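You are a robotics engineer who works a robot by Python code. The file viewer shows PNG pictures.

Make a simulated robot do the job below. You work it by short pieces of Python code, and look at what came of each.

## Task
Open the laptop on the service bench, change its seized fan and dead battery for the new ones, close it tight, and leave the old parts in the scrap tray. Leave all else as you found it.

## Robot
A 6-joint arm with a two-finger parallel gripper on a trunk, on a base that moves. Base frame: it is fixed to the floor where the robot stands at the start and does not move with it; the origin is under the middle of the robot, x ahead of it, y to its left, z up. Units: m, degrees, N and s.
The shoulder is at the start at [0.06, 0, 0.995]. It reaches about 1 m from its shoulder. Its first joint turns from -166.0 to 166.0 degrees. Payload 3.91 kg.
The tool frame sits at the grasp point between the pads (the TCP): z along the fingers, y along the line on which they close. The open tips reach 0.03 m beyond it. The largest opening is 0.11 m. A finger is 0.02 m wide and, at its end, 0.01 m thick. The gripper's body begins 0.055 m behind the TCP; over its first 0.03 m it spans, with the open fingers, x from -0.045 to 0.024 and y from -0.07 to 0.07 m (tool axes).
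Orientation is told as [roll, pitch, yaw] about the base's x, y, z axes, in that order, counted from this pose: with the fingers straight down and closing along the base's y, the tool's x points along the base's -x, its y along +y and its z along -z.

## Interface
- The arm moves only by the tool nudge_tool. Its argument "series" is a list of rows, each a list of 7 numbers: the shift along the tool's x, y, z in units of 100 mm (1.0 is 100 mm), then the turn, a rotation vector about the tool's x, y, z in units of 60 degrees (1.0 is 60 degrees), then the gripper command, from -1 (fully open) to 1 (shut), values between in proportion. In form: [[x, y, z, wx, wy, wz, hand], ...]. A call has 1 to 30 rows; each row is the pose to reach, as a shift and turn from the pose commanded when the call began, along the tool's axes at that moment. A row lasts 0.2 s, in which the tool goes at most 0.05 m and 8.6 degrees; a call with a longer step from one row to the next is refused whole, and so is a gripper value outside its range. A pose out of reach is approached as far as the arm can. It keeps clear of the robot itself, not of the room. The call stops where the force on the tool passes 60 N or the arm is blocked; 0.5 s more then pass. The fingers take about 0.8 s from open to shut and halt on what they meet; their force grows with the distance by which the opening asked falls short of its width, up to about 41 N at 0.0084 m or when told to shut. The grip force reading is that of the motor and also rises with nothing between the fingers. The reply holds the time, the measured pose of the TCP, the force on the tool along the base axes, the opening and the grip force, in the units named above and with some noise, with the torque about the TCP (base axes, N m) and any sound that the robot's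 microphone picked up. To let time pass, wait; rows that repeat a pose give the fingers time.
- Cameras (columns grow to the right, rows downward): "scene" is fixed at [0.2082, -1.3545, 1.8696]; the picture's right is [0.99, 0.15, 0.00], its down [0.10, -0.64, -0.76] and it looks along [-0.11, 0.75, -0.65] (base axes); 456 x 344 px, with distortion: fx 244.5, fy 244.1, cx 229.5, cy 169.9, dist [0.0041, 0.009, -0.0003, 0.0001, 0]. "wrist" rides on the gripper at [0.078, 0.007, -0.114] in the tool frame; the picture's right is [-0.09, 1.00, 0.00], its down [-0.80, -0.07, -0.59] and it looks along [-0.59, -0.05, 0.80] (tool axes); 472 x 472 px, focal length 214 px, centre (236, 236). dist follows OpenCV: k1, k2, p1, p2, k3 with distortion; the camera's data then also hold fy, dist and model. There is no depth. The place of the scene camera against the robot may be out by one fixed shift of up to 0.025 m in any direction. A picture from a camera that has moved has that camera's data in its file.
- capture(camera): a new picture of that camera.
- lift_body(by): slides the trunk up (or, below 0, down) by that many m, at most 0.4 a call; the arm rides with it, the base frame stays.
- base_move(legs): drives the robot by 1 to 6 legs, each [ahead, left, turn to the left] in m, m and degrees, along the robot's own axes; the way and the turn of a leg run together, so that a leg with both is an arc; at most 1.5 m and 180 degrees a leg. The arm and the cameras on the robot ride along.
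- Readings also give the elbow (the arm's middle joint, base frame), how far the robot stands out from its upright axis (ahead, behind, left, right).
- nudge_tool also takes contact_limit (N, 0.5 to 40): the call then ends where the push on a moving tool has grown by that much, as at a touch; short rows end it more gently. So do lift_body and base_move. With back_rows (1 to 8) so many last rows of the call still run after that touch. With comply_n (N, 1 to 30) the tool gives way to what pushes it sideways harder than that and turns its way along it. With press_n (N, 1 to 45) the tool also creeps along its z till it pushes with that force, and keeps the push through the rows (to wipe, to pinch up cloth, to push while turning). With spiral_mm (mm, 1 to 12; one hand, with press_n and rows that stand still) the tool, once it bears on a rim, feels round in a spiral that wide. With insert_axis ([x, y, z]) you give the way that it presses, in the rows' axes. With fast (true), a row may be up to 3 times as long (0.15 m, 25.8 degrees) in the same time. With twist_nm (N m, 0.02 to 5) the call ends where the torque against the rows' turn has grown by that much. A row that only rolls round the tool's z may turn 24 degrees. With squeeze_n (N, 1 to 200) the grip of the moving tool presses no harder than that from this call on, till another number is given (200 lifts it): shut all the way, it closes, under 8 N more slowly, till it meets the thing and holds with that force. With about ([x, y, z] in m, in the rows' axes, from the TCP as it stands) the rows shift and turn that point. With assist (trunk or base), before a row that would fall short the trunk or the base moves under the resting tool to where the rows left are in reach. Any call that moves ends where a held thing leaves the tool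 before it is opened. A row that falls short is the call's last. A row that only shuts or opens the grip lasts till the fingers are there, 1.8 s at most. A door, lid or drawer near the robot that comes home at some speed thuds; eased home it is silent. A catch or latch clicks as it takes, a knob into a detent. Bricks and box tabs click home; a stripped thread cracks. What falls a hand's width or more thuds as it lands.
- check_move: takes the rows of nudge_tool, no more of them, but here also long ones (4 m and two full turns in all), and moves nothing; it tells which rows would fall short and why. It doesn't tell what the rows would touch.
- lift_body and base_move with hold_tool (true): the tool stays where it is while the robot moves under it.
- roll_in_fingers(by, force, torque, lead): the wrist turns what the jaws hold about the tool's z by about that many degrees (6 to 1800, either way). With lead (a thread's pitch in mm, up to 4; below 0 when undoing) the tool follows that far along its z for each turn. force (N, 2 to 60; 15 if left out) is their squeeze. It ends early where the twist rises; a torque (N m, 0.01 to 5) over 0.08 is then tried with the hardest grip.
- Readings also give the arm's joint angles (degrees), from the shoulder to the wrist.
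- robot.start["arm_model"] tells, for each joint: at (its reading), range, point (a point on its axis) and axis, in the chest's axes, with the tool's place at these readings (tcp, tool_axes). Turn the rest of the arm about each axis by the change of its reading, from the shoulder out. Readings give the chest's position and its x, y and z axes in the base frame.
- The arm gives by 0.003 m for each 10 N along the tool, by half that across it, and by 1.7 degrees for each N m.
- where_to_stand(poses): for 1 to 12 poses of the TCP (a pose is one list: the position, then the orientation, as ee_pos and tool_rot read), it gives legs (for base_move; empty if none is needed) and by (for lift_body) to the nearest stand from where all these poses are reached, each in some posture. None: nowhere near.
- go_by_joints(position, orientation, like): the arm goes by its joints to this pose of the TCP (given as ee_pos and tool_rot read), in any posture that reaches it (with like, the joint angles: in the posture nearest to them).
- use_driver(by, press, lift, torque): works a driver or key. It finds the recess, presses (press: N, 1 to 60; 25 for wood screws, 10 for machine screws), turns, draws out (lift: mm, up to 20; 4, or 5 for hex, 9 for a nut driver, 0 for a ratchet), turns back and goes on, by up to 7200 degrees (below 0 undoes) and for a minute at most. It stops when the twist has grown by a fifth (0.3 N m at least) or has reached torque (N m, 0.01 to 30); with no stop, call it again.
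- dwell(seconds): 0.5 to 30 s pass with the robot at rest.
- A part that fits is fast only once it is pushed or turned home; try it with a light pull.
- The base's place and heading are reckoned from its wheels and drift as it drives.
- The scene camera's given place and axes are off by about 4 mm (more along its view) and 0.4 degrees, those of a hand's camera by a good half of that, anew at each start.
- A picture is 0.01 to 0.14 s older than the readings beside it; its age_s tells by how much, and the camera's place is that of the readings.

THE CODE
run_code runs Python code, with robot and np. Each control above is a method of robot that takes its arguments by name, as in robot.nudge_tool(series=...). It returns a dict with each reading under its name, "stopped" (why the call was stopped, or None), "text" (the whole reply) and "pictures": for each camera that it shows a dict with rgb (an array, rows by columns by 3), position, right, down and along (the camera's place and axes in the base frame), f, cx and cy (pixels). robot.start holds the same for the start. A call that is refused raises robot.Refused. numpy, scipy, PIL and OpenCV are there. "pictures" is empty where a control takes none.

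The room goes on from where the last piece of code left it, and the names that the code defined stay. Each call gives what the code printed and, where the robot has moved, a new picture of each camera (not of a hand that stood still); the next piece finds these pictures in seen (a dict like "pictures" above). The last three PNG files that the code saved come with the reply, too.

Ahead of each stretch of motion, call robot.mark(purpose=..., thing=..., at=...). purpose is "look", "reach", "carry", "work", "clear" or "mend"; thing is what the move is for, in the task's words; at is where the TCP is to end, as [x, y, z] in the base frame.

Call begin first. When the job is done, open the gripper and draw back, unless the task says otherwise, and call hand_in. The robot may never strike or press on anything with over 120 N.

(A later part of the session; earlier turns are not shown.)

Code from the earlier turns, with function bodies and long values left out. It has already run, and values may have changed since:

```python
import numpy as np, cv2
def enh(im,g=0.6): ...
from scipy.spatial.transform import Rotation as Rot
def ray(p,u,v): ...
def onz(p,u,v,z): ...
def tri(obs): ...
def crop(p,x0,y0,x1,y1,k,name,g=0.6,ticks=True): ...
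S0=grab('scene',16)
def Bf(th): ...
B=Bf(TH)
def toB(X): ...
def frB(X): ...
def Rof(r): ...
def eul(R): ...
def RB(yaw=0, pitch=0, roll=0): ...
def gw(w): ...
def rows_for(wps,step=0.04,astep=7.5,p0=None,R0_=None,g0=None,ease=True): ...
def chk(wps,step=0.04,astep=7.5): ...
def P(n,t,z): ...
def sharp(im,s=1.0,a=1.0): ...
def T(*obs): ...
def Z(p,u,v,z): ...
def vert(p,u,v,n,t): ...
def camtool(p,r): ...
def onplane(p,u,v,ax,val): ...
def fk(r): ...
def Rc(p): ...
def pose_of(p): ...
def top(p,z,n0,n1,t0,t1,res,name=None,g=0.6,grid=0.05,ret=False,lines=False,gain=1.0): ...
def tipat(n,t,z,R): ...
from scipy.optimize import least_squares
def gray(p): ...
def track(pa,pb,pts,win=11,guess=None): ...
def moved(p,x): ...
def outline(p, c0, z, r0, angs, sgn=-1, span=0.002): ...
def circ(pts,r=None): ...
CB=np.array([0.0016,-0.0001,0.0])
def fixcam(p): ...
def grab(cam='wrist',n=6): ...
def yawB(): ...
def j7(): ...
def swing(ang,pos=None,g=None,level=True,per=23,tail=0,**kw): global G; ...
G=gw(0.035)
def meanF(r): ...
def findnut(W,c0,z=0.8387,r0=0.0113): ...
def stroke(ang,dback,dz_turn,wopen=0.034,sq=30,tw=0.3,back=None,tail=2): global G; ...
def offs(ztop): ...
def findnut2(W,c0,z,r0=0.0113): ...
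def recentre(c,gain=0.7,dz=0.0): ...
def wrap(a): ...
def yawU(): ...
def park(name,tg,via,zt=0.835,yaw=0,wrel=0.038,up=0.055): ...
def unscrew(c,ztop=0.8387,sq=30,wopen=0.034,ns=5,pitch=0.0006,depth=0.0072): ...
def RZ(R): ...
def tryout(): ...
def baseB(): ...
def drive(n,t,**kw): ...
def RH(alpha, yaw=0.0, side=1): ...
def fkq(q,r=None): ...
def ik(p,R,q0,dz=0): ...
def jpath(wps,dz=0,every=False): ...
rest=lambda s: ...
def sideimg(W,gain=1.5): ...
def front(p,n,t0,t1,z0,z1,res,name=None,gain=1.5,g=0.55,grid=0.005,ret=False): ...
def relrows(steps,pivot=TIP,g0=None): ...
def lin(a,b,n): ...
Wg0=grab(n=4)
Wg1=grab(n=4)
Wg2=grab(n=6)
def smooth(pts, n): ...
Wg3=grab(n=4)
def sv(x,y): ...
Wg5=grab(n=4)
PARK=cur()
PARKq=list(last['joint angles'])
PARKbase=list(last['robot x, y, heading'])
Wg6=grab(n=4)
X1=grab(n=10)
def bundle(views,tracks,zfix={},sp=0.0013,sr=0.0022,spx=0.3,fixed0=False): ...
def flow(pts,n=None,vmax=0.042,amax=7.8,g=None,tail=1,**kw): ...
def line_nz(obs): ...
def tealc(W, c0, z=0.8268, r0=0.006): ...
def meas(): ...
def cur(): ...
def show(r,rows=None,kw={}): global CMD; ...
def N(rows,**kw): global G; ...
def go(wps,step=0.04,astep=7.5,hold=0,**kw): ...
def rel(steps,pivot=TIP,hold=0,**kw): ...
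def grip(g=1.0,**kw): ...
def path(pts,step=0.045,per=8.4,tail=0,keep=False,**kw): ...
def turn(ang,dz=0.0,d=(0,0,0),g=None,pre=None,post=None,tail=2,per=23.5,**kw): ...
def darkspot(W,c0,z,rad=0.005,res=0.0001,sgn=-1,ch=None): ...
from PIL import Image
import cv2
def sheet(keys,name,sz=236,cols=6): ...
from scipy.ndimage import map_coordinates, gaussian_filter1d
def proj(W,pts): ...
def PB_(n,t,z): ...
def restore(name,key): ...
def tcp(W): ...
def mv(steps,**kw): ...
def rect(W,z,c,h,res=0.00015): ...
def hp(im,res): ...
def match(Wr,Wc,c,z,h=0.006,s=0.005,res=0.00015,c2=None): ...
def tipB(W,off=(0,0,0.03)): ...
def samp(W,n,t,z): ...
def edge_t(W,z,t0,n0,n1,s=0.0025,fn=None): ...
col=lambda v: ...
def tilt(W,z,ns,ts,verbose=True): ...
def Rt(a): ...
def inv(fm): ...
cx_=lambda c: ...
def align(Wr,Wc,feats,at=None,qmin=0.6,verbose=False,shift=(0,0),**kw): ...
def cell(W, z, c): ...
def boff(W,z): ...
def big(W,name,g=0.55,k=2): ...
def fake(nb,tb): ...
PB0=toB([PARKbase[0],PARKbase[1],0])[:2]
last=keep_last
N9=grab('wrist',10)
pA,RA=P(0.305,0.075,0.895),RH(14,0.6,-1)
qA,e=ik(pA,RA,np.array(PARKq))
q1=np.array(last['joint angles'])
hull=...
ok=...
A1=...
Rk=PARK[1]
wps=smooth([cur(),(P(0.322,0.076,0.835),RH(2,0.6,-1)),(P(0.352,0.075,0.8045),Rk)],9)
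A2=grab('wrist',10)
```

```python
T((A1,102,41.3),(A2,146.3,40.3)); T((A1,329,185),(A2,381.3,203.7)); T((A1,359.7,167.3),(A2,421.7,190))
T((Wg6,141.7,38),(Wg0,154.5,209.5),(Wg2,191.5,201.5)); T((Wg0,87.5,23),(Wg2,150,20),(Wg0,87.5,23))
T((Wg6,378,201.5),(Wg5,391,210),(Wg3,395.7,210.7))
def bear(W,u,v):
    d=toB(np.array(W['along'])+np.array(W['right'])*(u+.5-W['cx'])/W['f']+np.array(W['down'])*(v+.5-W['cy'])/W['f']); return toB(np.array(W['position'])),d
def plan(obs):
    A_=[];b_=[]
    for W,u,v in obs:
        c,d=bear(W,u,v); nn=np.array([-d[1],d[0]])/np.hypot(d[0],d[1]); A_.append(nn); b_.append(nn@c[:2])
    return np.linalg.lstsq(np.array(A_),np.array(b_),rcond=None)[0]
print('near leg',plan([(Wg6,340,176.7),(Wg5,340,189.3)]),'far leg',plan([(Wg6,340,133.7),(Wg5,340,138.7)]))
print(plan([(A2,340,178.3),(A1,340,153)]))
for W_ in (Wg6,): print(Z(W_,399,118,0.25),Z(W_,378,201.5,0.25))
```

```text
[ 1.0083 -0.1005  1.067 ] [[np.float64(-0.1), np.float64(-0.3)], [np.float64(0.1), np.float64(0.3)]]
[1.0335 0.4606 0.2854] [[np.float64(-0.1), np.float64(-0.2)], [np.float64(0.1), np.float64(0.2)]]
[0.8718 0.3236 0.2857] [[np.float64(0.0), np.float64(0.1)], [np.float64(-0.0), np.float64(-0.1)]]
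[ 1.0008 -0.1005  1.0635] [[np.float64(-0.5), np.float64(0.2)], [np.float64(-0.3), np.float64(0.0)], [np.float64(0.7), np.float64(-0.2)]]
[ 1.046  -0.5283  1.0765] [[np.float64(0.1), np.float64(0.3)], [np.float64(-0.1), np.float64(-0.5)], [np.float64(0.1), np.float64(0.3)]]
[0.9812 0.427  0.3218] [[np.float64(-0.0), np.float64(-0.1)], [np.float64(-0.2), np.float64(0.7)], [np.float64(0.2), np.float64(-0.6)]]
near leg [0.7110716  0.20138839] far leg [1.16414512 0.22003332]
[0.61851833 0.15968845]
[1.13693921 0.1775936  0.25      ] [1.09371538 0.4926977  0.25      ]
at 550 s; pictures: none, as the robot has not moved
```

```python
from scipy.ndimage import gaussian_filter
def lg(W,s):
    g=np.log(np.clip(np.asarray(W['rgb'],float),0,None).mean(-1)+6); return gaussian_filter(g,s)-gaussian_filter(g,s*3+1)
def plane_pts(W,poly,pl,frac=0.45):
    m=np.zeros(W['rgb'].shape[:2],np.uint8); cv2.fillPoly(m,[np.round(np.array(poly)).astype(np.int32)],1)
    g=lg(W,1.0); gy,gx=np.gradient(g); mag=np.hypot(gx,gy); v,u=np.nonzero(m); k=mag[v,u]>=np.quantile(mag[v,u],1-frac); v,u=v[k],u[k]
    d=(np.array(W['along'])+np.outer((u+.5-W['cx'])/W['f'],W['right'])+np.outer((v+.5-W['cy'])/W['f'],W['down']))@B
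    c=toB(np.array(W['position'])); nn=np.array(pl[:3]); s=(pl[3]-nn@c)/(d@nn)
    return (c+d*s[:,None])@B.T,u,v
def movecam(W,x):
    Q=B@Rot.from_rotvec(np.radians(x[3:6])).as_matrix()@B.T; q=dict(W); q['position']=np.array(W['position'])+B@x[:3]*0.001
    for k in('right','down','along'): q[k]=Q@np.array(W[k])
    return q
def toolpose(W):
    q=dict(W); q['position']=np.array(W['position'])+pose_of(W)[1]@CB; return pose_of(q)
def desc(p,R):
    Q=B.T@R; return '%s alpha %.2f yaw %.2f roll %.2f'%(np.round(toB(p),4),np.degrees(np.arcsin(-Q[2,2])),np.degrees(np.arctan2(Q[1,2],Q[0,2])),np.degrees(np.arcsin(Q[2,0])))
def dense(Wr,Wc,regs,x0=None,sig=(3,1.6,0.8),rowmax=243,verbose=True,occ=None):
    data=[plane_pts(Wr,p,pl) for p,pl in regs]; x=np.zeros(6) if x0 is None else np.array(x0,float)
    for s in sig:
        gr,gc=lg(Wr,s),lg(Wc,s); cam=movecam(Wc,x); D=[]
        for X,u,v in data:
            uv=proj(cam,X)-.5; k=(uv[:,0]>3)&(uv[:,0]<468)&(uv[:,1]>3)&(uv[:,1]<rowmax)
            if occ is not None: k&=~occ(uv)
            if k.sum()>20: D.append((X[k],gr[v[k],u[k]]))
        def res(x,ret=False):
            cam=movecam(Wc,x); out=[];cs=[]
            for X,a in D:
                uv=proj(cam,X)-.5; b=map_coordinates(gc,[uv[:,1],uv[:,0]],order=1,mode='nearest')
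                an=(a-a.mean())/a.std(); bn=(b-b.mean())/(b.std()+1e-9); out.append(an-bn); cs.append((an*bn).mean())
            return cs if ret else np.concatenate(out)
        o=least_squares(res,x,loss='soft_l1',f_scale=0.3,diff_step=None,x_scale=[1,1,1,.1,.1,.1],jac=lambda x:np.stack([(res(x+e)-res(x-e))/(2*e.sum()) for e in np.diag([.1,.1,.1,.01,.01,.01])],1),max_nfev=30); x=o.x
    cam=movecam(Wc,x)
    if verbose: print('corr',np.round(res(x,True),2),'x',np.round(x,2)); print('   in ref frame',desc(*toolpose(cam)),'| read',desc(*toolpose(Wc)))
    return cam,x
bn=np.array([0.268,0,-0.152]); bn/=np.linalg.norm(bn); PLB=[*bn,bn@[0.853,0,0.797]]
PLS=[0,0,1,0.275]
def regs6(nl=0.64):
    return [([(126,2),(198,2),(198,26),(140,43)],PLB),([(372,130),(396,128),(430,145),(372,150)],PLS),([(374,184),(470,176),(470,244),(400,240),(372,205)],PLS),
     ([(308,158),(372,155),(372,182),(308,186)],[1,0,0,nl]),([(310,121),(385,116),(385,137),(310,142)],[1,0,0,1.12]),([(306,2),(322,2),(303,200),(294,200),(298,120)],[1,0,0,0.448]),([(264,2),(275,2),(275,180),(264,180)],[1,0,0,0.448]),
     ([(232,2),(241,2),(252,240),(244,240)],[1,0,0,0.411]),([(198,40),(212,40),(238,240),(226,240),(216,170)],[1,0,0,0.412]),([(440,60),(470,55),(470,112),(440,108)],[0,0,1,0.29])]
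print(desc(*toolpose(Wg6)),'|',desc(*toolpose(Wg5)))
for nl in (0.55,0.64,0.72):
    cA2,xA2=dense(Wg6,A2,regs6(nl))
    c5,x5=dense(Wg6,Wg5,regs6(nl),occ=lambda uv:(uv[:,1]>186)&(uv[:,0]>180)&(uv[:,0]<295))
```

```text
[0.3542 0.0762 0.8027] alpha -2.31 yaw 0.52 roll -0.21 | [0.4081 0.0751 0.8057] alpha -3.52 yaw 0.50 roll 0.00
corr [0.99 0.96 0.96 0.98 0.98 0.97 0.31 0.94 0.95 0.97] x [ 0.7   3.22  0.16  0.06  0.06 -0.25]
   in ref frame [0.3528 0.075  0.804 ] alpha -3.07 yaw 0.19 roll -0.13 | read [0.3517 0.0723 0.8038] alpha -3.14 yaw 0.45 roll -0.07
corr [0.59 0.88 0.89 0.89 0.89 0.78 0.29 0.8  0.88] x [-3.13 11.38 -0.82  0.04  0.09 -0.75]
   in ref frame [0.406  0.085  0.8048] alpha -3.44 yaw -0.25 roll -0.04 | read [0.4081 0.0751 0.8057] alpha -3.52 yaw 0.50 roll 0.00
corr [0.99 0.96 0.96 0.98 0.98 0.97 0.31 0.94 0.95 0.97] x [ 0.7   3.33  0.17  0.06  0.06 -0.26]
   in ref frame [0.3528 0.0751 0.804 ] alpha -3.07 yaw 0.18 roll -0.13 | read [0.3517 0.0723 0.8038] alpha -3.14 yaw 0.45 roll -0.07
corr [0.31 0.95 0.93 0.96 0.9  0.66 0.33 0.77 0.9 ] x [-3.26  4.24 -1.39  0.06 -0.15 -0.26]
   in ref frame [0.4051 0.0788 0.8047] alpha -3.68 yaw 0.24 roll -0.05 | read [0.4081 0.0751 0.8057] alpha -3.52 yaw 0.50 roll 0.00
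corr [0.99 0.96 0.96 0.98 0.98 0.97 0.31 0.95 0.95 0.97] x [ 0.69  3.4   0.17  0.06  0.06 -0.27]
   in ref frame [0.3528 0.0752 0.804 ] alpha -3.07 yaw 0.18 roll -0.13 | read [0.3517 0.0723 0.8038] alpha -3.14 yaw 0.45 roll -0.07
corr [0.18 0.95 0.94 0.6  0.89 0.7  0.29 0.73 0.9 ] x [-3.32  0.61 -1.53  0.15 -0.2  -0.08]
   in ref frame [0.4048 0.0755 0.8047] alpha -3.72 yaw 0.41 roll -0.15 | read [0.4081 0.0751 0.8057] alpha -3.52 yaw 0.50 roll 0.00
at 550 s; pictures: none, as the robot has not moved
```

```python
CMD=meas()
Rk=RH(-3.4,0.76,-1)
r=go([(P(0.385,0.0723,0.8045),Rk,None,0.012),(P(0.4065,0.0723,0.8055),Rk,gw(0.034),0.004)],hold=1,contact_limit=4)
A3=grab('wrist',10)
def regs5(nl=0.66):
    return [([(122,2),(184,2),(186,22),(137,39)],PLB),([(385,136),(410,134),(440,152),(385,156)],PLS),([(388,190),(470,184),(470,244),(410,244),(385,212)],PLS),
     ([(326,166),(385,163),(385,190),(324,194)],[1,0,0,nl]),([(332,126),(400,120),(400,141),(332,145)],[1,0,0,1.12]),([(338,2),(352,2),(318,240),(305,240)],[1,0,0,0.448]),([(281,2),(292,2),(288,180),(277,180)],[1,0,0,0.448]),([(395,20),(470,10),(470,60),(420,118),(405,110)],[1,0,0,1.16])]
wall5=[([(234,2),(245,2),(252,180),(243,180)],[1,0,0,0.411]),([(192,30),(203,30),(222,180),(210,180)],[1,0,0,0.412])]
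print(desc(*toolpose(Wg5)))
cA3,xA3=dense(Wg5,A3,regs5())
_=dense(Wg5,A3,regs5()+wall5)
big(A3,'a.png')
```

```text
t 552.4 B [0.4071 0.0735 0.8048] tip [0.44   0.074  0.8067] alpha -3.4 yaw 0.9 roll 0.2 F [-0.1 -0.3 -0.4] T [-0.02 -0.   -0.01] w 0.0343 gf 0.1 stop 
[0.4081 0.0751 0.8057] alpha -3.52 yaw 0.50 roll 0.00
corr [1.   0.94 0.96 0.98 0.98 0.95 0.57 0.95] x [-0.82  1.45  0.37 -0.16 -0.07 -0.24]
   in ref frame [0.4066 0.0745 0.8051] alpha -3.49 yaw 0.64 roll 0.31 | read [0.4071 0.0735 0.8048] alpha -3.42 yaw 0.87 roll 0.15
corr [1.   0.94 0.96 0.98 0.98 0.95 0.56 0.95 0.92 0.98] x [-1.08  1.33  0.44 -0.16 -0.07 -0.23]
   in ref frame [0.4063 0.0744 0.8051] alpha -3.49 yaw 0.65 roll 0.31 | read [0.4071 0.0735 0.8048] alpha -3.42 yaw 0.87 roll 0.15
at 552 s; pictures: scene, wrist, a.png
```

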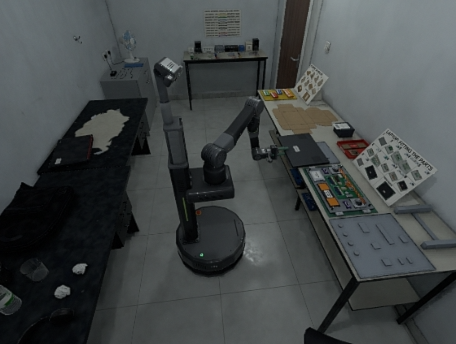

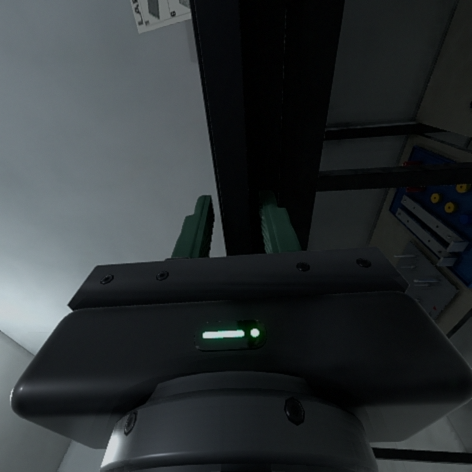

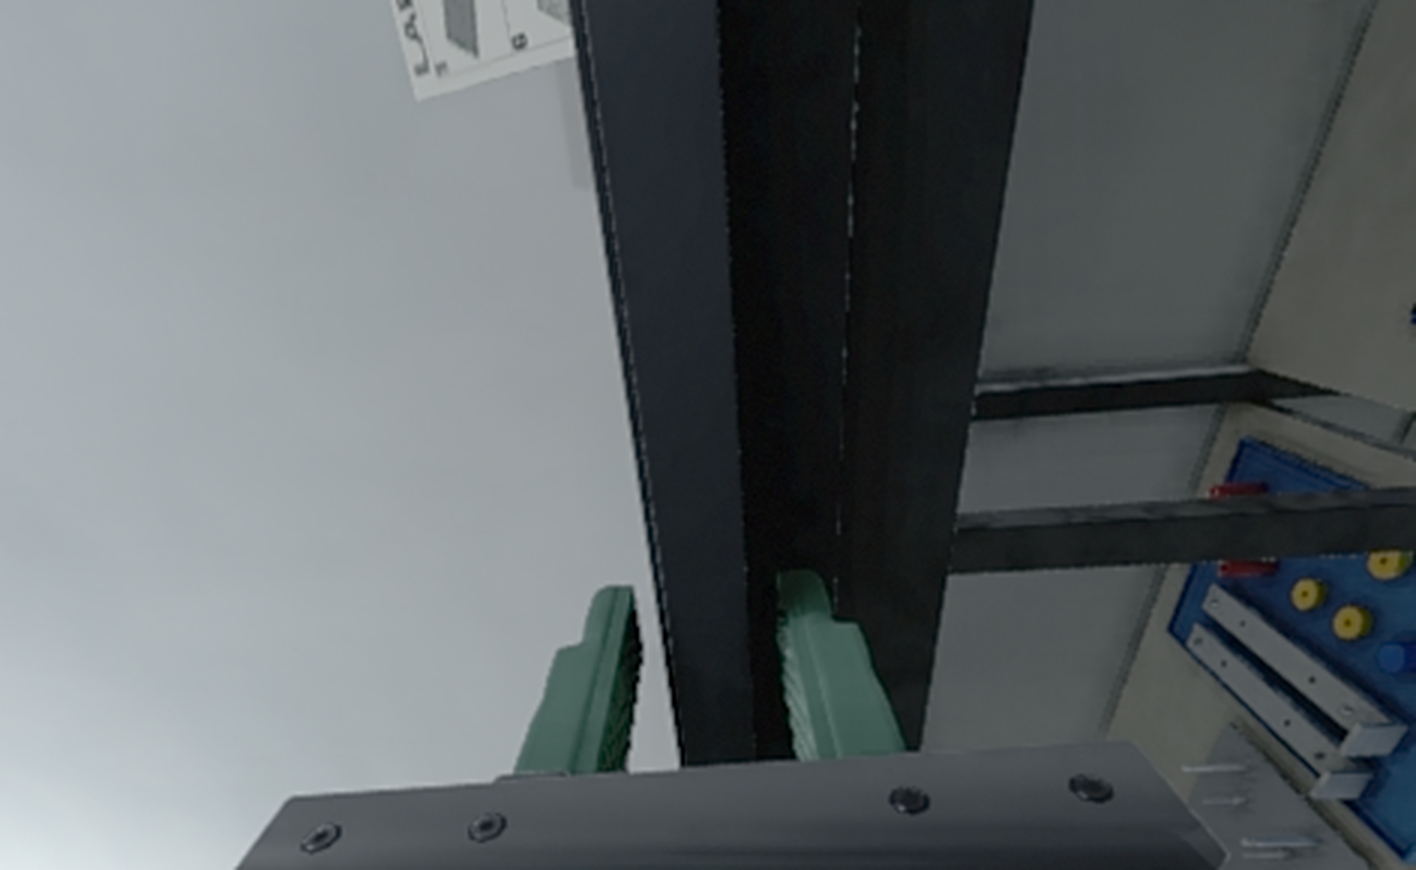

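```python
r=grip(1.0,squeeze_n=200)
A4=grab('wrist',10)
cA4,xA4=dense(Wg5,A4,regs5())
assert 0.017<r['grip_width']<0.021
robot.mark(purpose='carry',thing='laptop cover',at=list(P(0.492,-0.340,0.84)))
r=rel([(0,0,0.002,0),(0,0,0.005,0),(0,0,0.010,0),(0.001,0,0.017,0.2),(0.002,0,0.026,0.4)],contact_limit=8)
print(r['stopped'])
A5=grab('wrist',6)
if not r['stopped']:
    wps=smooth([cur(),(P(0.412,0.066,0.865),RH(-2.5,0.8,-1)),(P(0.43,-0.01,0.897),RH(-1,0.8,-1)),(P(0.4905,-0.3405,0.903),RH(0,0.85,-1))],20)
    r=go(wps,step=0.05,hold=3)
A6=grab('wrist',10); big(A6,'a.png'); big(A5,'b.png')
```

```text
t 553.2 B [0.4075 0.0732 0.8052] tip [0.4405 0.0737 0.8071] alpha -3.4 yaw 0.9 roll 0.2 F [0.2 0.  0.1] T [-0.03 -0.01 -0.03] w 0.0192 gf 40.7 stop 
corr [0.98 0.94 0.96 0.97 0.97 0.98 0.68 0.95] x [-0.58  2.31  0.22 -0.16 -0.08 -0.31]
   in ref frame [0.4073 0.075  0.8053] alpha -3.48 yaw 0.58 roll 0.38 | read [0.4075 0.0732 0.8052] alpha -3.41 yaw 0.88 roll 0.21
t 554.8 B [0.4071 0.0741 0.8318] tip [0.44   0.0746 0.8334] alpha -2.8 yaw 0.9 roll 0.1 F [-0.2 -0.7 -2.1] T [0.05 0.31 0.  ] w 0.0192 gf 40.7 stop 
      off the commanded pose by [-2.   1.1  0.4] mm
None
t 560.1 B [ 0.4886 -0.3395  0.9023] tip [ 0.5216 -0.339   0.9024] alpha -0.3 yaw 0.8 roll 0.1 F [-0.3  0.  -2.5] T [0.01 0.28 0.01] w 0.0192 gf 41.2 stop 
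      off the commanded pose by [-1.9  1.  -0.7] mm
at 560 s; pictures: scene, wrist, a.png, b.png
```

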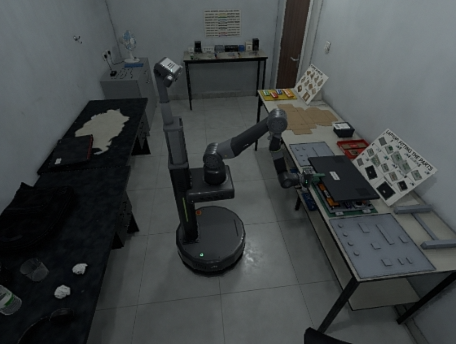

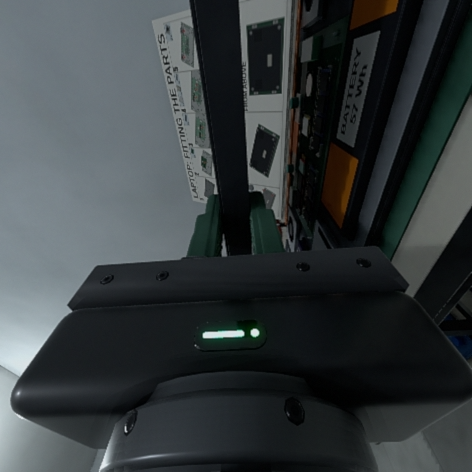

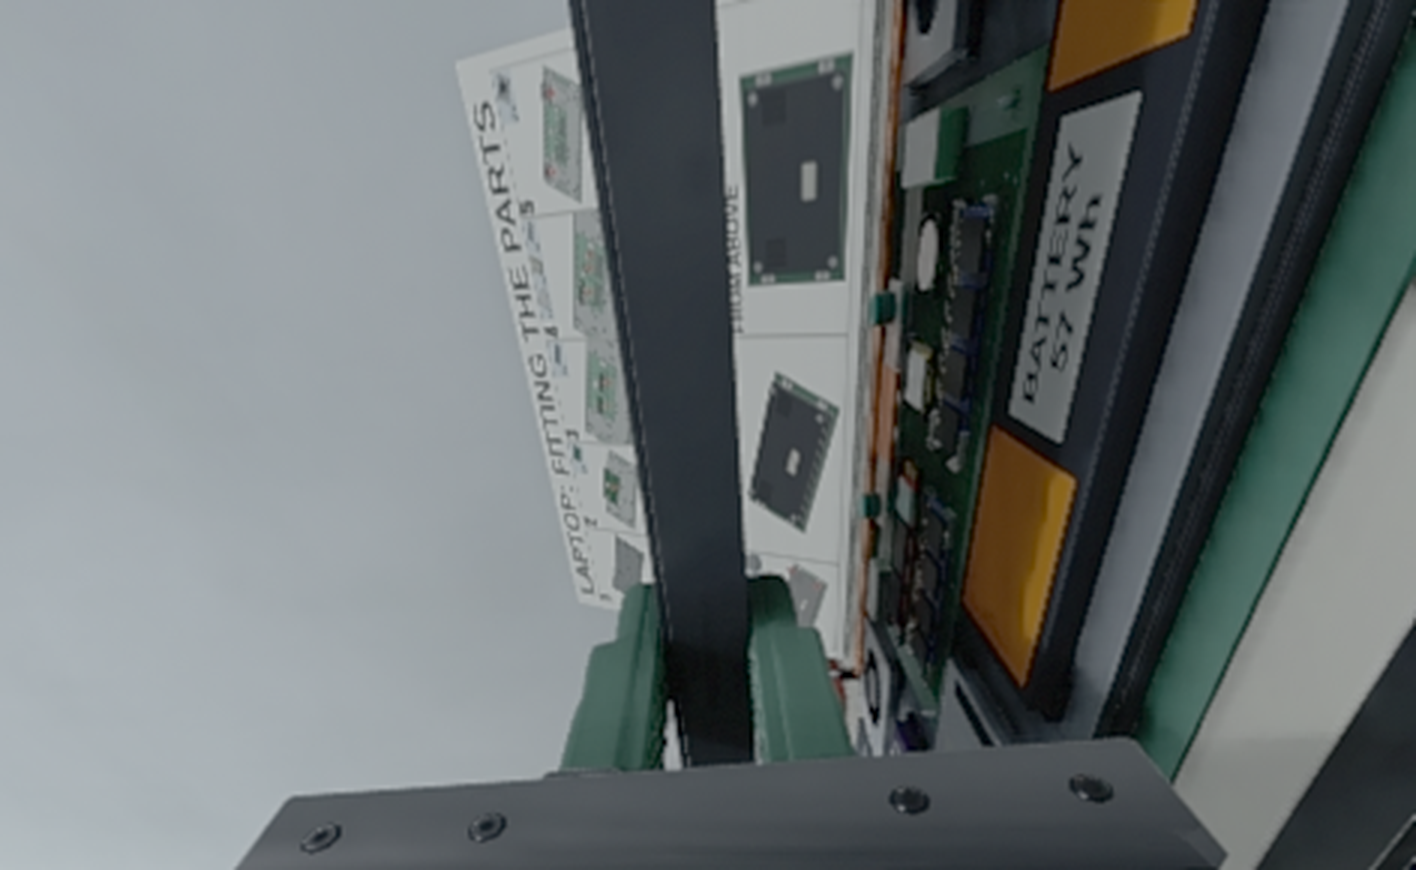

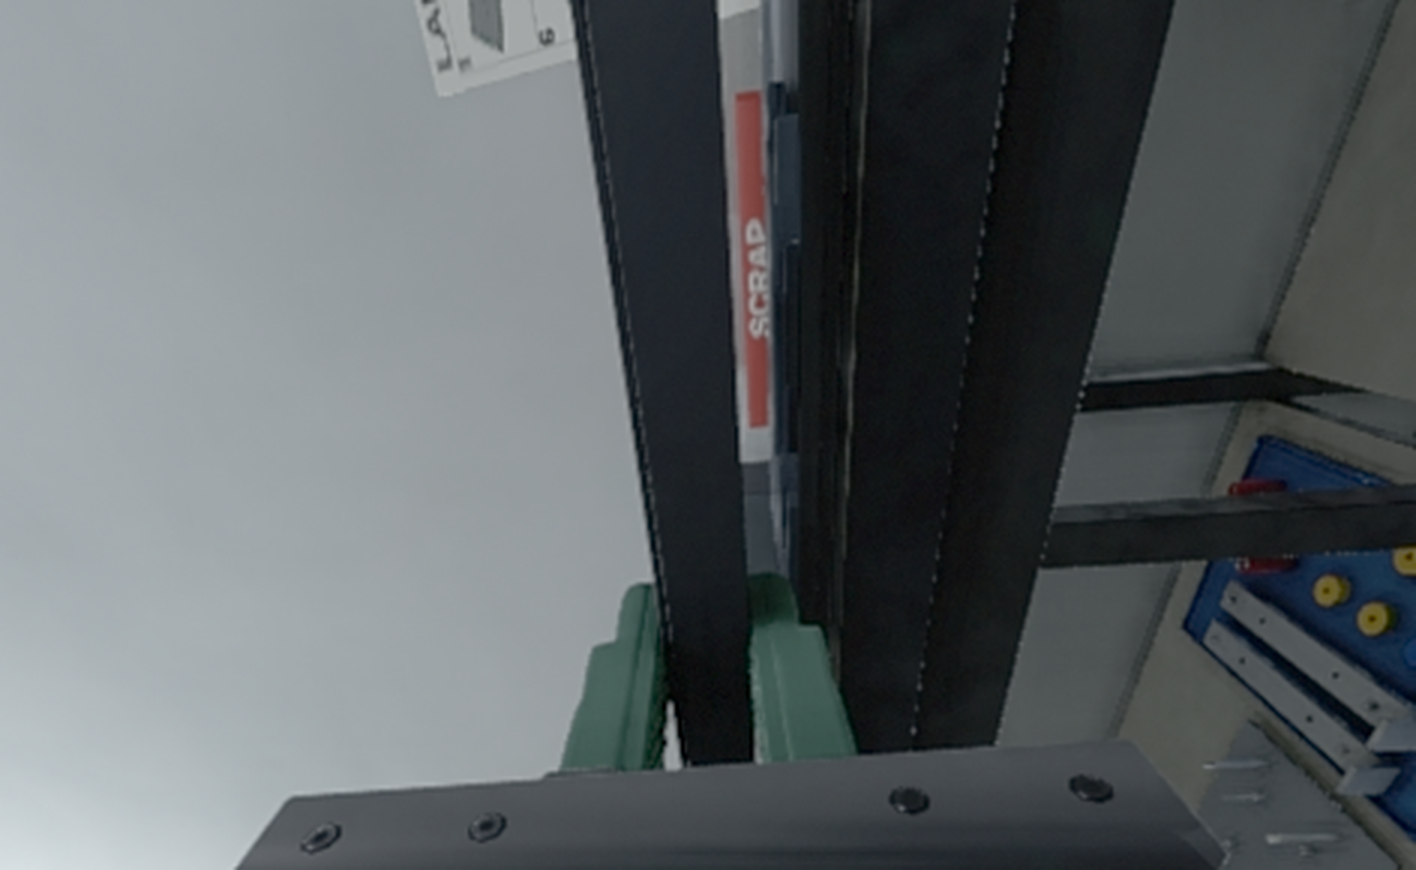

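```python
PLD=lambda z:[0,0,1,z]
regs2=[([(146,16),(184,6),(210,190),(190,206)],PLB),([(245,10),(282,10),(280,185),(253,185)],PLB),([(302,38),(350,12),(326,150),(314,232),(297,200)],PLD(0.8165)),([(288,2),(303,2),(296,200),(286,200)],PLD(0.822)),
 ([(452,2),(468,2),(380,240),(368,240)],PLD(0.8103)),([(470,35),(470,60),(392,238),(381,238)],PLD(0.80)),([(470,108),(470,135),(402,250),(390,250)],PLD(0.798))]
print('Wg2',desc(*toolpose(Wg2))); print('Wg0',desc(*toolpose(Wg0))); print('Wg1',desc(*toolpose(Wg1)))
cA6,xA6=dense(Wg2,A6,regs2)
regs0=[([(84,20),(184,2),(198,110),(206,170),(200,214),(152,212)],PLB),([(306,2),(332,2),(308,200),(292,200)],PLD(0.8103)),([(346,2),(356,2),(322,200),(314,200)],PLD(0.80)),([(374,2),(386,2),(334,240),(322,240)],PLD(0.798)),([(434,2),(446,2),(366,240),(356,240)],PLD(0.797)),([(436,208),(470,218),(470,286),(415,265)],PLS),([(466,85),(470,100),(400,260),(390,255)],[1,0,0,0.448])]
c1,x1=dense(Wg0,Wg1,regs0,rowmax=243,occ=lambda uv:(uv[:,0]>186+uv[:,1]*0.14)&(uv[:,0]<256))
c2,x2=dense(Wg0,Wg2,regs0[:5],rowmax=243,occ=lambda uv:((uv[:,0]>186+uv[:,1]*0.14)&(uv[:,0]<242+uv[:,1]*0.05))|((uv[:,1]>188)&(uv[:,0]>195)&(uv[:,0]<285)))
yw=np.radians(0.6); cc=np.array([0.7348,-0.3365])
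HOL=[P(*(cc+s*0.17175*np.array([-np.sin(yw),np.cos(yw)])),0.829) for s in(1,-1)]
p0_,R0_=toolpose(Wg0); h0=[R0_.T@(H_-p0_) for H_ in HOL]; print(np.round(h0,4))
p5,R5=toolpose(Wg5)
h1s=[]
for c_ in (cA3,cA4):
    p4,R4=toolpose(c_); h1s.append([R4.T@(p5+R5@h-p4) for h in h0]); print(np.round((np.array(h1s[-1])-h0)*1000,2))
```

```text
Wg2 [ 0.492  -0.3385  0.9051] alpha 0.22 yaw 0.54 roll 0.20
Wg0 [ 0.4936 -0.3385  0.855 ] alpha 7.90 yaw 0.56 roll -0.05
Wg1 [ 0.4939 -0.3384  0.8733] alpha 7.83 yaw 0.53 roll 0.07
corr [0.97 0.99 0.89 0.91 0.97 0.88 0.97] x [-1.82  0.45  1.46 -0.04  0.09 -0.19]
   in ref frame [ 0.487  -0.3394  0.9035] alpha -0.19 yaw 0.62 roll 0.11 | read [ 0.4886 -0.3395  0.9023] alpha -0.28 yaw 0.81 roll 0.07
corr [ 0.97  0.94  0.87  0.96  0.97  0.68 -0.42] x [-0.86  0.87 -1.47  0.03 -0.01 -0.04]
   in ref frame [ 0.4931 -0.3376  0.8719] alpha 7.82 yaw 0.49 roll 0.04 | read [ 0.4939 -0.3384  0.8733] alpha 7.83 yaw 0.53 roll 0.07
corr [0.9  0.79 0.65 0.88 0.56] x [ 1.89 -6.82 -5.06  0.07 -0.26  0.55]
   in ref frame [ 0.4931 -0.3442  0.9006] alpha -0.04 yaw 1.09 roll 0.13 | read [ 0.492  -0.3385  0.9051] alpha 0.22 yaw 0.54 roll 0.20
[[-0.1714 -0.0073  0.2424]
 [ 0.1721 -0.0076  0.2426]]
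[[ 0.05 -1.57  1.98]
 [ 0.05  0.24  1.17]]
[[ 0.33 -1.59  1.01]
 [ 0.33  0.62  0.54]]
at 560 s; pictures: none, as the robot has not moved
```

```python
CMD=meas()
h1=[np.mean([h1s[0][i],h1s[1][i],h1s[1][i]],0) for i in(0,1)]
Rk=RH(7.9,0.68,-1)
r=go([(P(0.4925,-0.339,0.892),RH(4,0.72,-1),None,0.006),(P(0.4943,-0.3383,0.878),Rk,None,0.005),(P(0.4943,-0.3383,0.868),Rk,None,0.002)],astep=1.5,hold=2)
def holes(W,ref=None):
    cam,x=dense(Wg0 if ref is None else ref,W,regs0[:6],occ=lambda uv:(uv[:,0]>186+uv[:,1]*0.14)&(uv[:,0]<256))
    p,R=toolpose(cam); e=np.array([toB(p+R@h-H_) for h,H_ in zip(h1,HOL)])
    m=e.mean(0); dyaw=np.degrees((e[1,0]-e[0,0])/0.3435)
    print('   holes off studs (mm) L',np.round(e[0]*1000,2),'R',np.round(e[1]*1000,2),'yaw err %.2f'%dyaw); return m,dyaw
A7=grab('wrist',10); m,dyaw=holes(A7); big(A7,'a.png')
regs1=regs0
cam,x=dense(Wg1,A7,[regs0[0],([(330,2),(356,2),(322,200),(305,200)],PLD(0.8103)),([(372,2),(386,2),(334,240),(322,240)],PLD(0.80)),([(400,2),(416,2),(346,240),(334,240)],PLD(0.798))],occ=lambda uv:(uv[:,0]>186+uv[:,1]*0.14)&(uv[:,0]<256))
```

```text
t 562.8 B [ 0.4961 -0.3377  0.8707] tip [ 0.5288 -0.3374  0.8661] alpha 8.0 yaw 0.6 roll 0.1 F [-0.1 -0.2 -2.2] T [-0.03  0.31 -0.03] w 0.0192 gf 40.7 stop 
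      off the commanded pose by [1.8 0.6 2.7] mm
corr [0.98 0.94 0.87 0.97 0.98 0.48] x [-2.48  1.36 -1.31  0.04  0.07 -0.14]
   in ref frame [ 0.4938 -0.3366  0.8694] alpha 8.08 yaw 0.49 roll 0.07 | read [ 0.4961 -0.3377  0.8707] alpha 8.02 yaw 0.62 roll 0.10
   holes off studs (mm) L [ 1.84  1.34 14.64] R [ 0.66  1.33 13.37] yaw err -0.20
corr [0.98 0.95 0.96 0.85] x [-1.87  0.75  0.3  -0.02  0.1  -0.11]
   in ref frame [ 0.4944 -0.3372  0.8708] alpha 8.12 yaw 0.51 roll 0.12 | read [ 0.4961 -0.3377  0.8707] alpha 8.02 yaw 0.62 roll 0.10
at 563 s; pictures: scene, wrist, a.png
```

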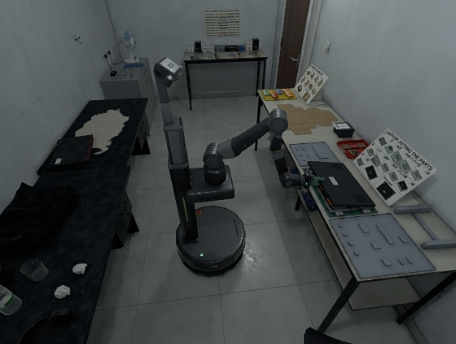

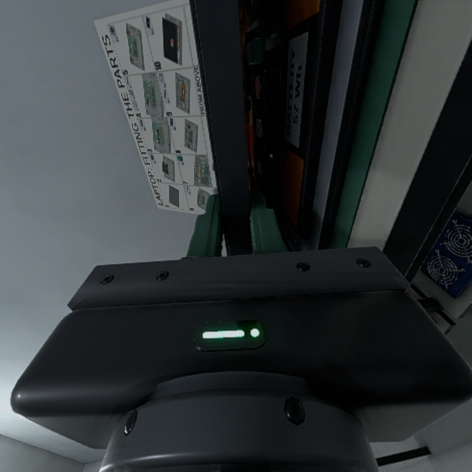

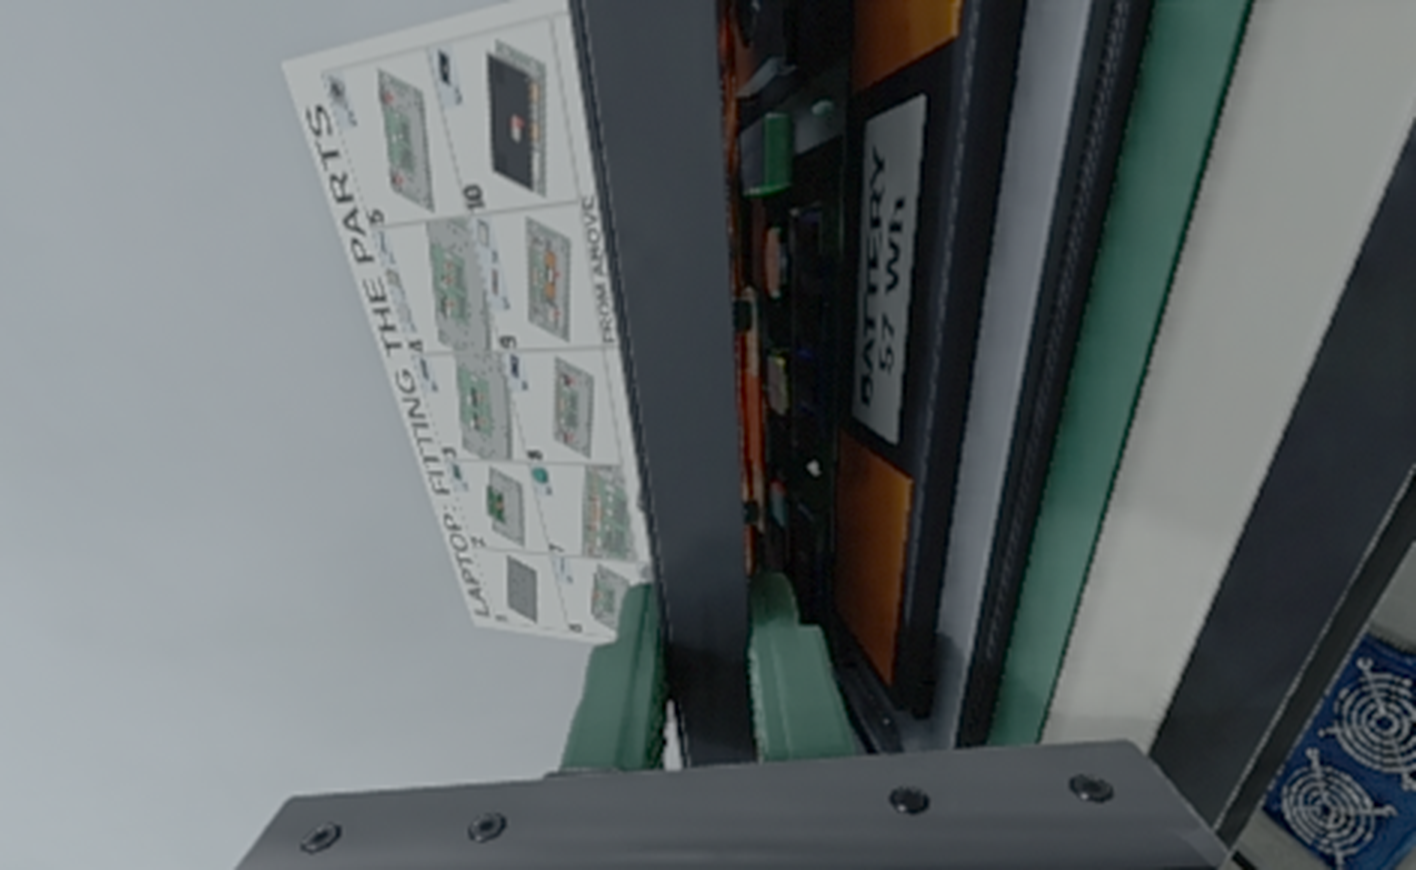

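```python
PIV=np.mean(h1,0)
def crows(steps,pivot=None):
    """cumulative (dn,dt,dz,dyaw,dalpha[,grip]) of the pivot"""
    pivot=PIV if pivot is None else np.asarray(pivot,float); p0,R=cur(); rows=[]; g=G
    for s in steps:
        if len(s)>5 and s[5] is not None: g=s[5]
        Q=Rot.from_euler('z',s[3],degrees=True).as_matrix()@Rt(s[4])@R
        d=R@pivot+B@np.array(s[:3])-Q@pivot
        rows.append([*(R.T@d*10),*np.degrees(Rot.from_matrix(R.T@Q).as_rotvec())/60,g])
    return rows
def cm(steps,hold=2,pivot=None,**kw):
    rows=crows(steps,pivot); return N(rows+[rows[-1]]*hold,**kw)
r=cm([(-0.0006,-0.0006,-0.0015,0.1,0),(-0.0012,-0.0012,-0.003,0.18,0),(-0.0012,-0.0012,-0.0045,0.18,0)])
A8=grab('wrist',10); m,dyaw=holes(A8)
```

```text
t 563.9 B [ 0.4948 -0.3403  0.8648] tip [ 0.5275 -0.3399  0.8603] alpha 7.9 yaw 0.7 roll 0.3 F [-0.7  0.6 -2.4] T [-0.07  0.19  0.  ] w 0.0192 gf 40.9 stop 
      off the commanded pose by [ 1.7 -0.   1.3] mm
corr [0.98 0.97 0.91 0.98 0.99 0.57] x [-2.76  0.53 -0.42  0.11  0.06 -0.25]
   in ref frame [ 0.4923 -0.3402  0.8644] alpha 7.92 yaw 0.49 roll 0.16 | read [ 0.4948 -0.3403  0.8648] alpha 7.86 yaw 0.72 roll 0.27
   holes off studs (mm) L [ 0.41 -2.25 10.15] R [-0.7  -2.26  9.43] yaw err -0.19
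at 564 s; pictures: scene, wrist
```

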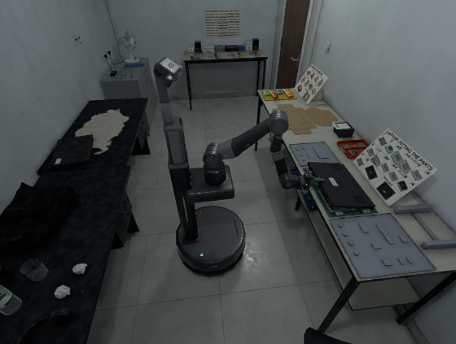

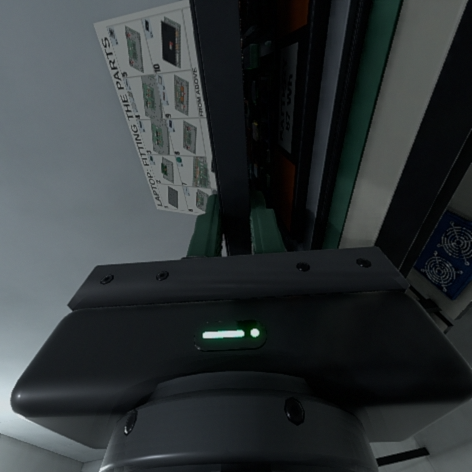

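```python
def ft(r,n=0):
    F_=meanF(r); T_=toB(r['ft_torque']); tp=(0.29-T_[1])/0.2425; tr=(T_[0]+0.0)/0.172
    print('   back load L %.2f R %.2f N'%((tp+tr)/2,(tp-tr)/2))
r=cm([(0,0.0006,0,0.06,0),(0.0001,0.0012,0,0.12,0),(0.0001,0.0017,0,0.17,0)]); ft(r)
A9=grab('wrist',10); m,dyaw=holes(A9)
```

```text
t 565.0 B [ 0.4944 -0.3393  0.8665] tip [ 0.5271 -0.3388  0.8618] alpha 8.2 yaw 0.9 roll 0.0 F [ 0.  -0.4 -2.3] T [ 0.01  0.29 -0.21] w 0.0192 gf 40.9 stop 
      off the commanded pose by [ 1.2 -0.   3. ] mm
   back load L 0.03 R -0.02 N
corr [0.98 0.96 0.9  0.98 0.99 0.65] x [-2.39  1.13 -1.32  0.04 -0.05 -0.26]
   in ref frame [ 0.4924 -0.3387  0.8653] alpha 8.14 yaw 0.67 roll 0.01 | read [ 0.4944 -0.3393  0.8665] alpha 8.18 yaw 0.93 roll 0.05
   holes off studs (mm) L [-0.1   0.07 10.57] R [-0.24  0.07  8.94] yaw err -0.02
at 565 s; pictures: scene, wrist
```

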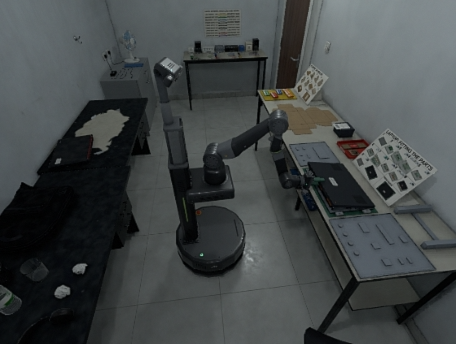

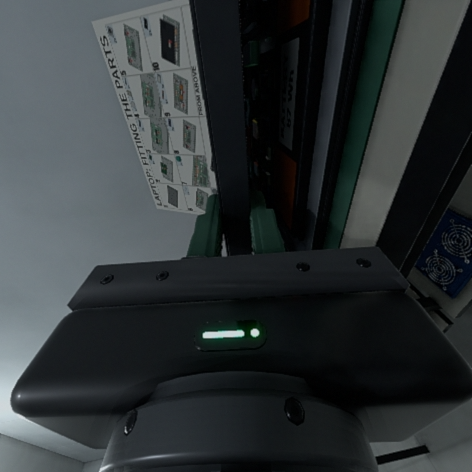

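```python
r=cm([(0,-0.0002*min(i,2),-0.0015*i,0,0) for i in range(1,7)],contact_limit=3); ft(r); print(r['stopped'])
A10=grab('wrist',10); m,dyaw=holes(A10); big(A10,'a.png')
```

```text
t 566.0 B [ 0.4944 -0.3403  0.8648] tip [ 0.5271 -0.3397  0.8603] alpha 7.8 yaw 1.0 roll 0.1 F [-0.8  0.2 -1.6] T [ 0.03  0.1  -0.24] w 0.0192 gf 41.2 stop stopped in row 2: the force on the tool changed by as much a
   back load L 0.48 R 0.32 N
stopped in row 2: the force on the tool changed by as much as was asked; the commanded pose now lies on the row's line, as far along as the tool got
corr [0.98 0.97 0.91 0.98 0.99 0.7 ] x [-2.5   1.47 -0.55  0.08  0.06 -0.28]
   in ref frame [ 0.4923 -0.3393  0.8643] alpha 7.86 yaw 0.76 roll -0.01 | read [ 0.4944 -0.3403  0.8648] alpha 7.80 yaw 1.03 roll 0.07
   holes off studs (mm) L [-0.33 -0.22 10.72] R [ 0.04 -0.21  8.97] yaw err 0.06
at 566 s; pictures: scene, wrist, a.png
```

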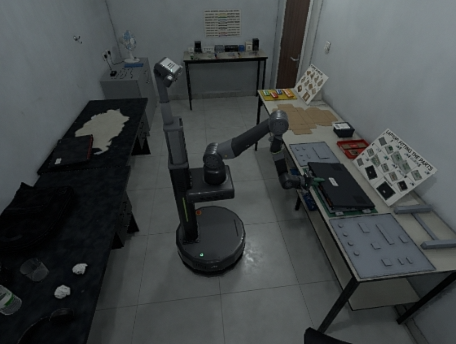

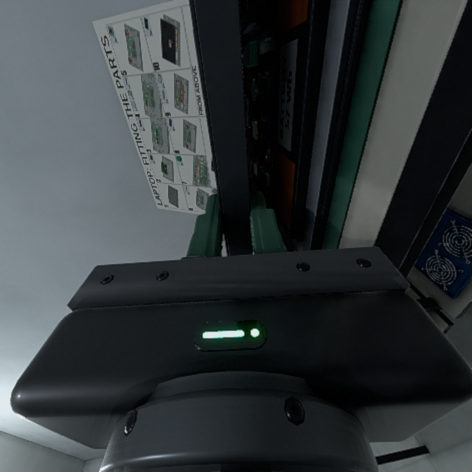

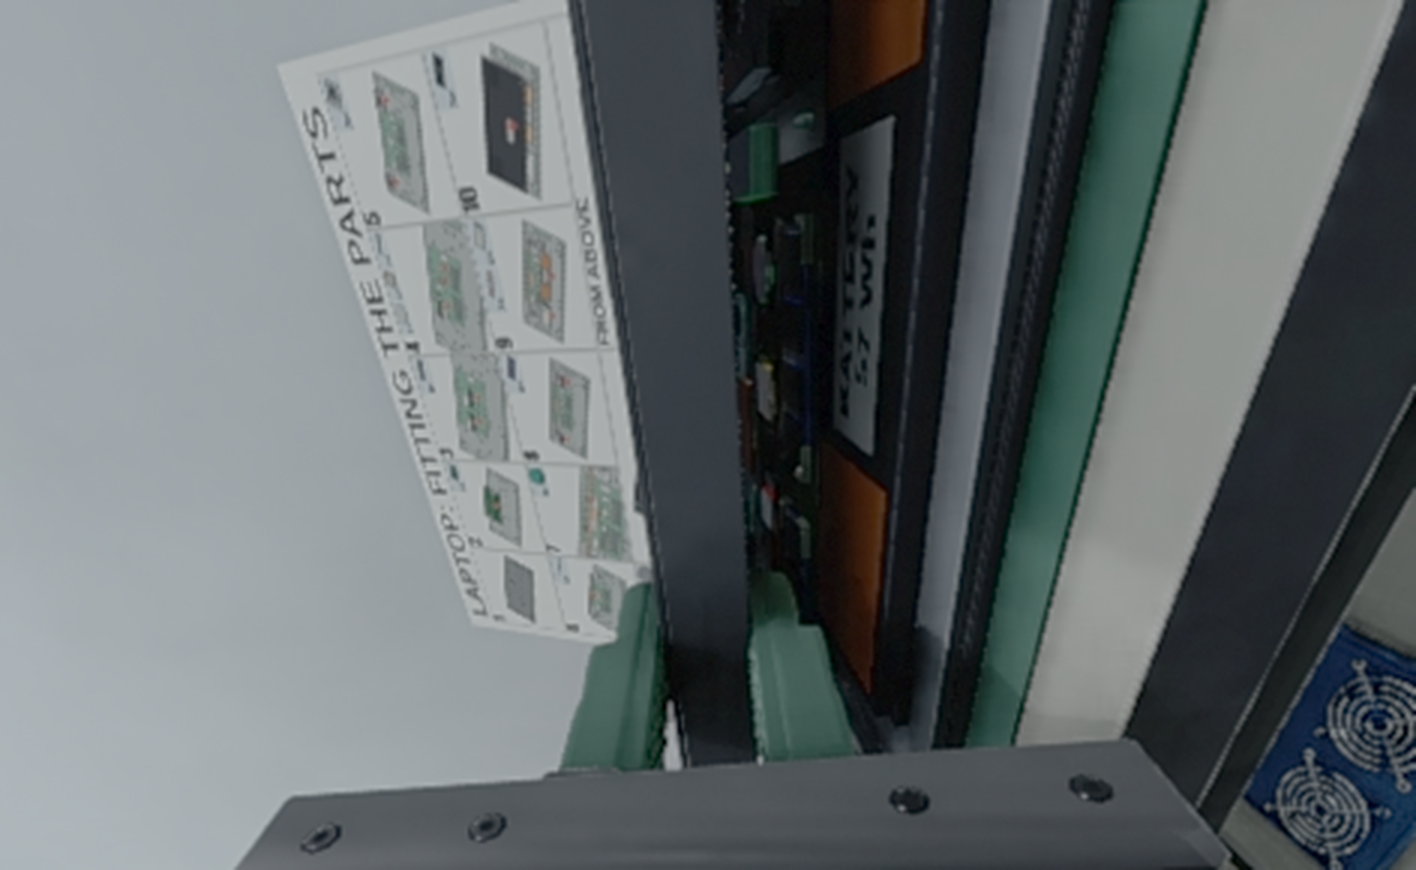

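```python
r=cm([(0,0,-0.001*i,-0.03*i,0) for i in range(1,4)],hold=3); ft(r); print(r['stopped'])
A11=grab('wrist',10); m,dyaw=holes(A11)
crop(grab('scene',16),300,150,390,225,12,'a.png')
```

```text
t 567.3 B [ 0.4939 -0.3403  0.8626] tip [ 0.5266 -0.3397  0.8584] alpha 7.3 yaw 1.0 roll 0.0 F [-1.2 -0.5 -0.7] T [ 0.02 -0.27 -0.22] w 0.0192 gf 41.1 stop 
   back load L 1.20 R 1.09 N
None
corr [0.98 0.97 0.92 0.98 0.99 0.6 ] x [-2.2   2.03 -1.03  0.01 -0.03 -0.27]
   in ref frame [ 0.4921 -0.3388  0.8616] alpha 7.31 yaw 0.75 roll 0.01 | read [ 0.4939 -0.3403  0.8626] alpha 7.34 yaw 1.02 roll 0.02
   holes off studs (mm) L [-0.31  0.24 10.36] R [0.02 0.25 8.72] yaw err 0.05
at 567 s; pictures: scene, wrist, a.png
```

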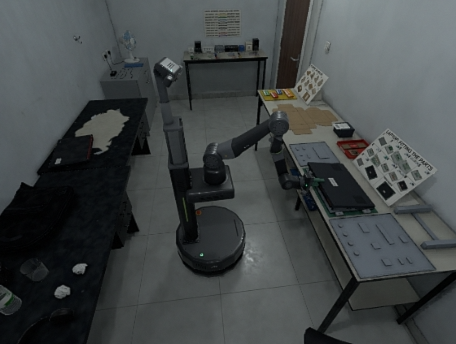

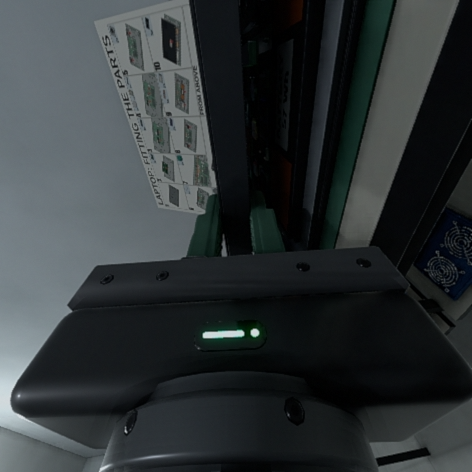

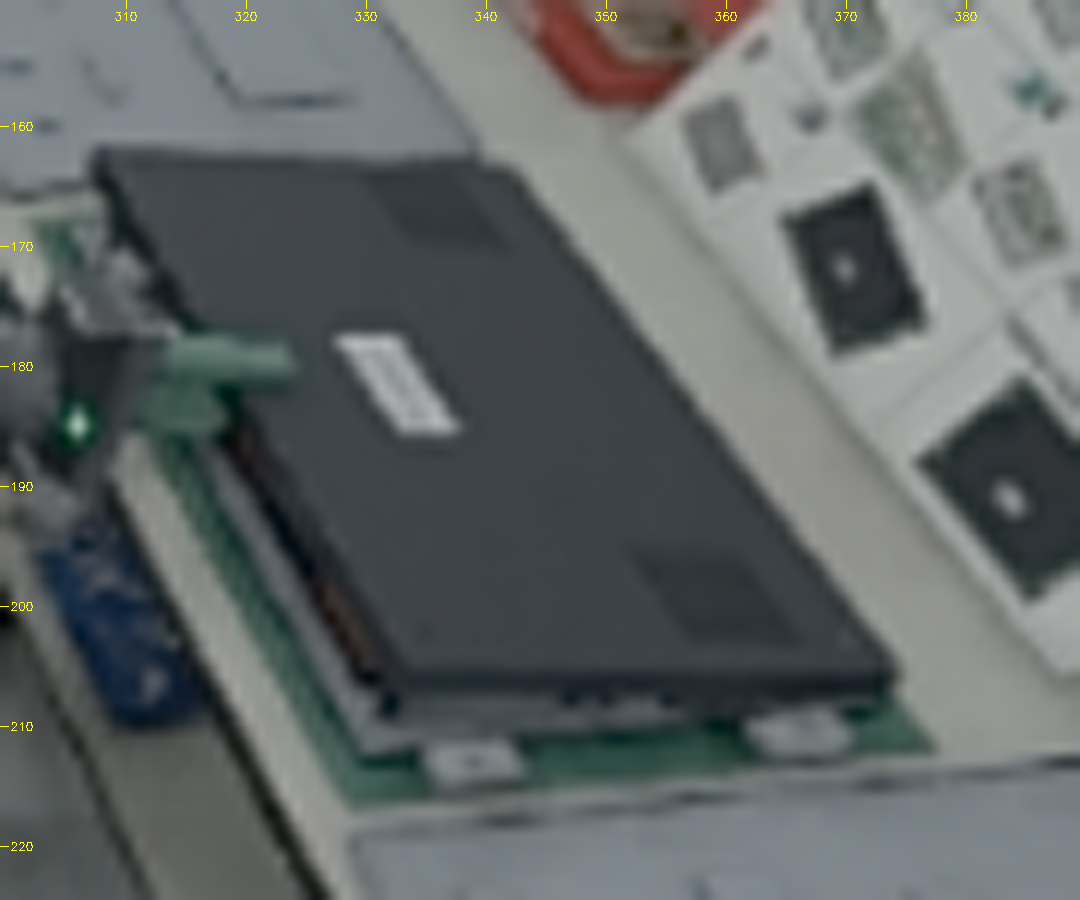

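```python
Sn=grab('scene',40)
def up(W,x0,y0,x1,y1,k=16,gain=1.0):
    a=np.asarray(W['rgb'],np.float32)[y0:y1,x0:x1]; a=a/np.median(a.mean(-1))*70*gain
    return cv2.resize(a,None,fx=k,fy=k,interpolation=cv2.INTER_CUBIC)
im=np.vstack([up(W_,322,190,384,220) for W_ in (S0,Sn)]); Image.fromarray((255*(np.clip(im,0,255)/255)**0.6).astype(np.uint8)).save('a.png')
def sedge(W,p,q,s=3):
    p,q=np.array(p,float),np.array(q,float); d=(q-p)/np.linalg.norm(q-p); nn=np.array([d[1],-d[0]])
    a=np.linspace(0,1,30)[:,None,None]; o=np.arange(-s,s,0.02)[None,:,None]; uv=p+(q-p)*a+nn*o
    g=(np.asarray(W['rgb'],float).mean(-1)); v=map_coordinates(g,[uv[...,1],uv[...,0]],order=3).mean(0)
    lo,hi=v[:15].mean(),v[-15:].mean(); i=np.argmin(abs(v-(lo+hi)/2)); return o.ravel()[i],nn
for nm,(p,q) in {'back edge left':((344,165),(354,178)),'back edge right':((360,186),(372,201)),'board foot':((356,165),(385,195)),'mat right':((335,216),(375,212))}.items():
    a,nn=sedge(S0,p,q); b,_=sedge(Sn,p,q); print(nm,round(a,2),round(b,2),'shift %.2f px'%(b-a),np.round(nn,2))
for t_ in (-0.2,-0.47):
    u0=proj(Sn,P(0.755,t_,0.83)); print('per 5 mm up',proj(Sn,P(0.755,t_,0.835))-u0,'per 5 mm back',proj(Sn,P(0.76,t_,0.83))-u0)
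```

```text
back edge left -0.02 -0.22 shift -0.20 px [ 0.79 -0.61]
back edge right -0.08 -0.24 shift -0.16 px [ 0.78 -0.62]
board foot 1.74 1.68 shift -0.06 px [ 0.72 -0.7 ]
mat right -0.32 -0.36 shift -0.04 px [-0.1 -1. ]
per 5 mm up [ 0.23018944 -0.5781343 ] per 5 mm back [ 0.71104583 -0.05918626]
per 5 mm up [ 0.31366824 -0.59475116] per 5 mm back [ 0.80746965 -0.07621948]
at 567 s; pictures: a.png
```

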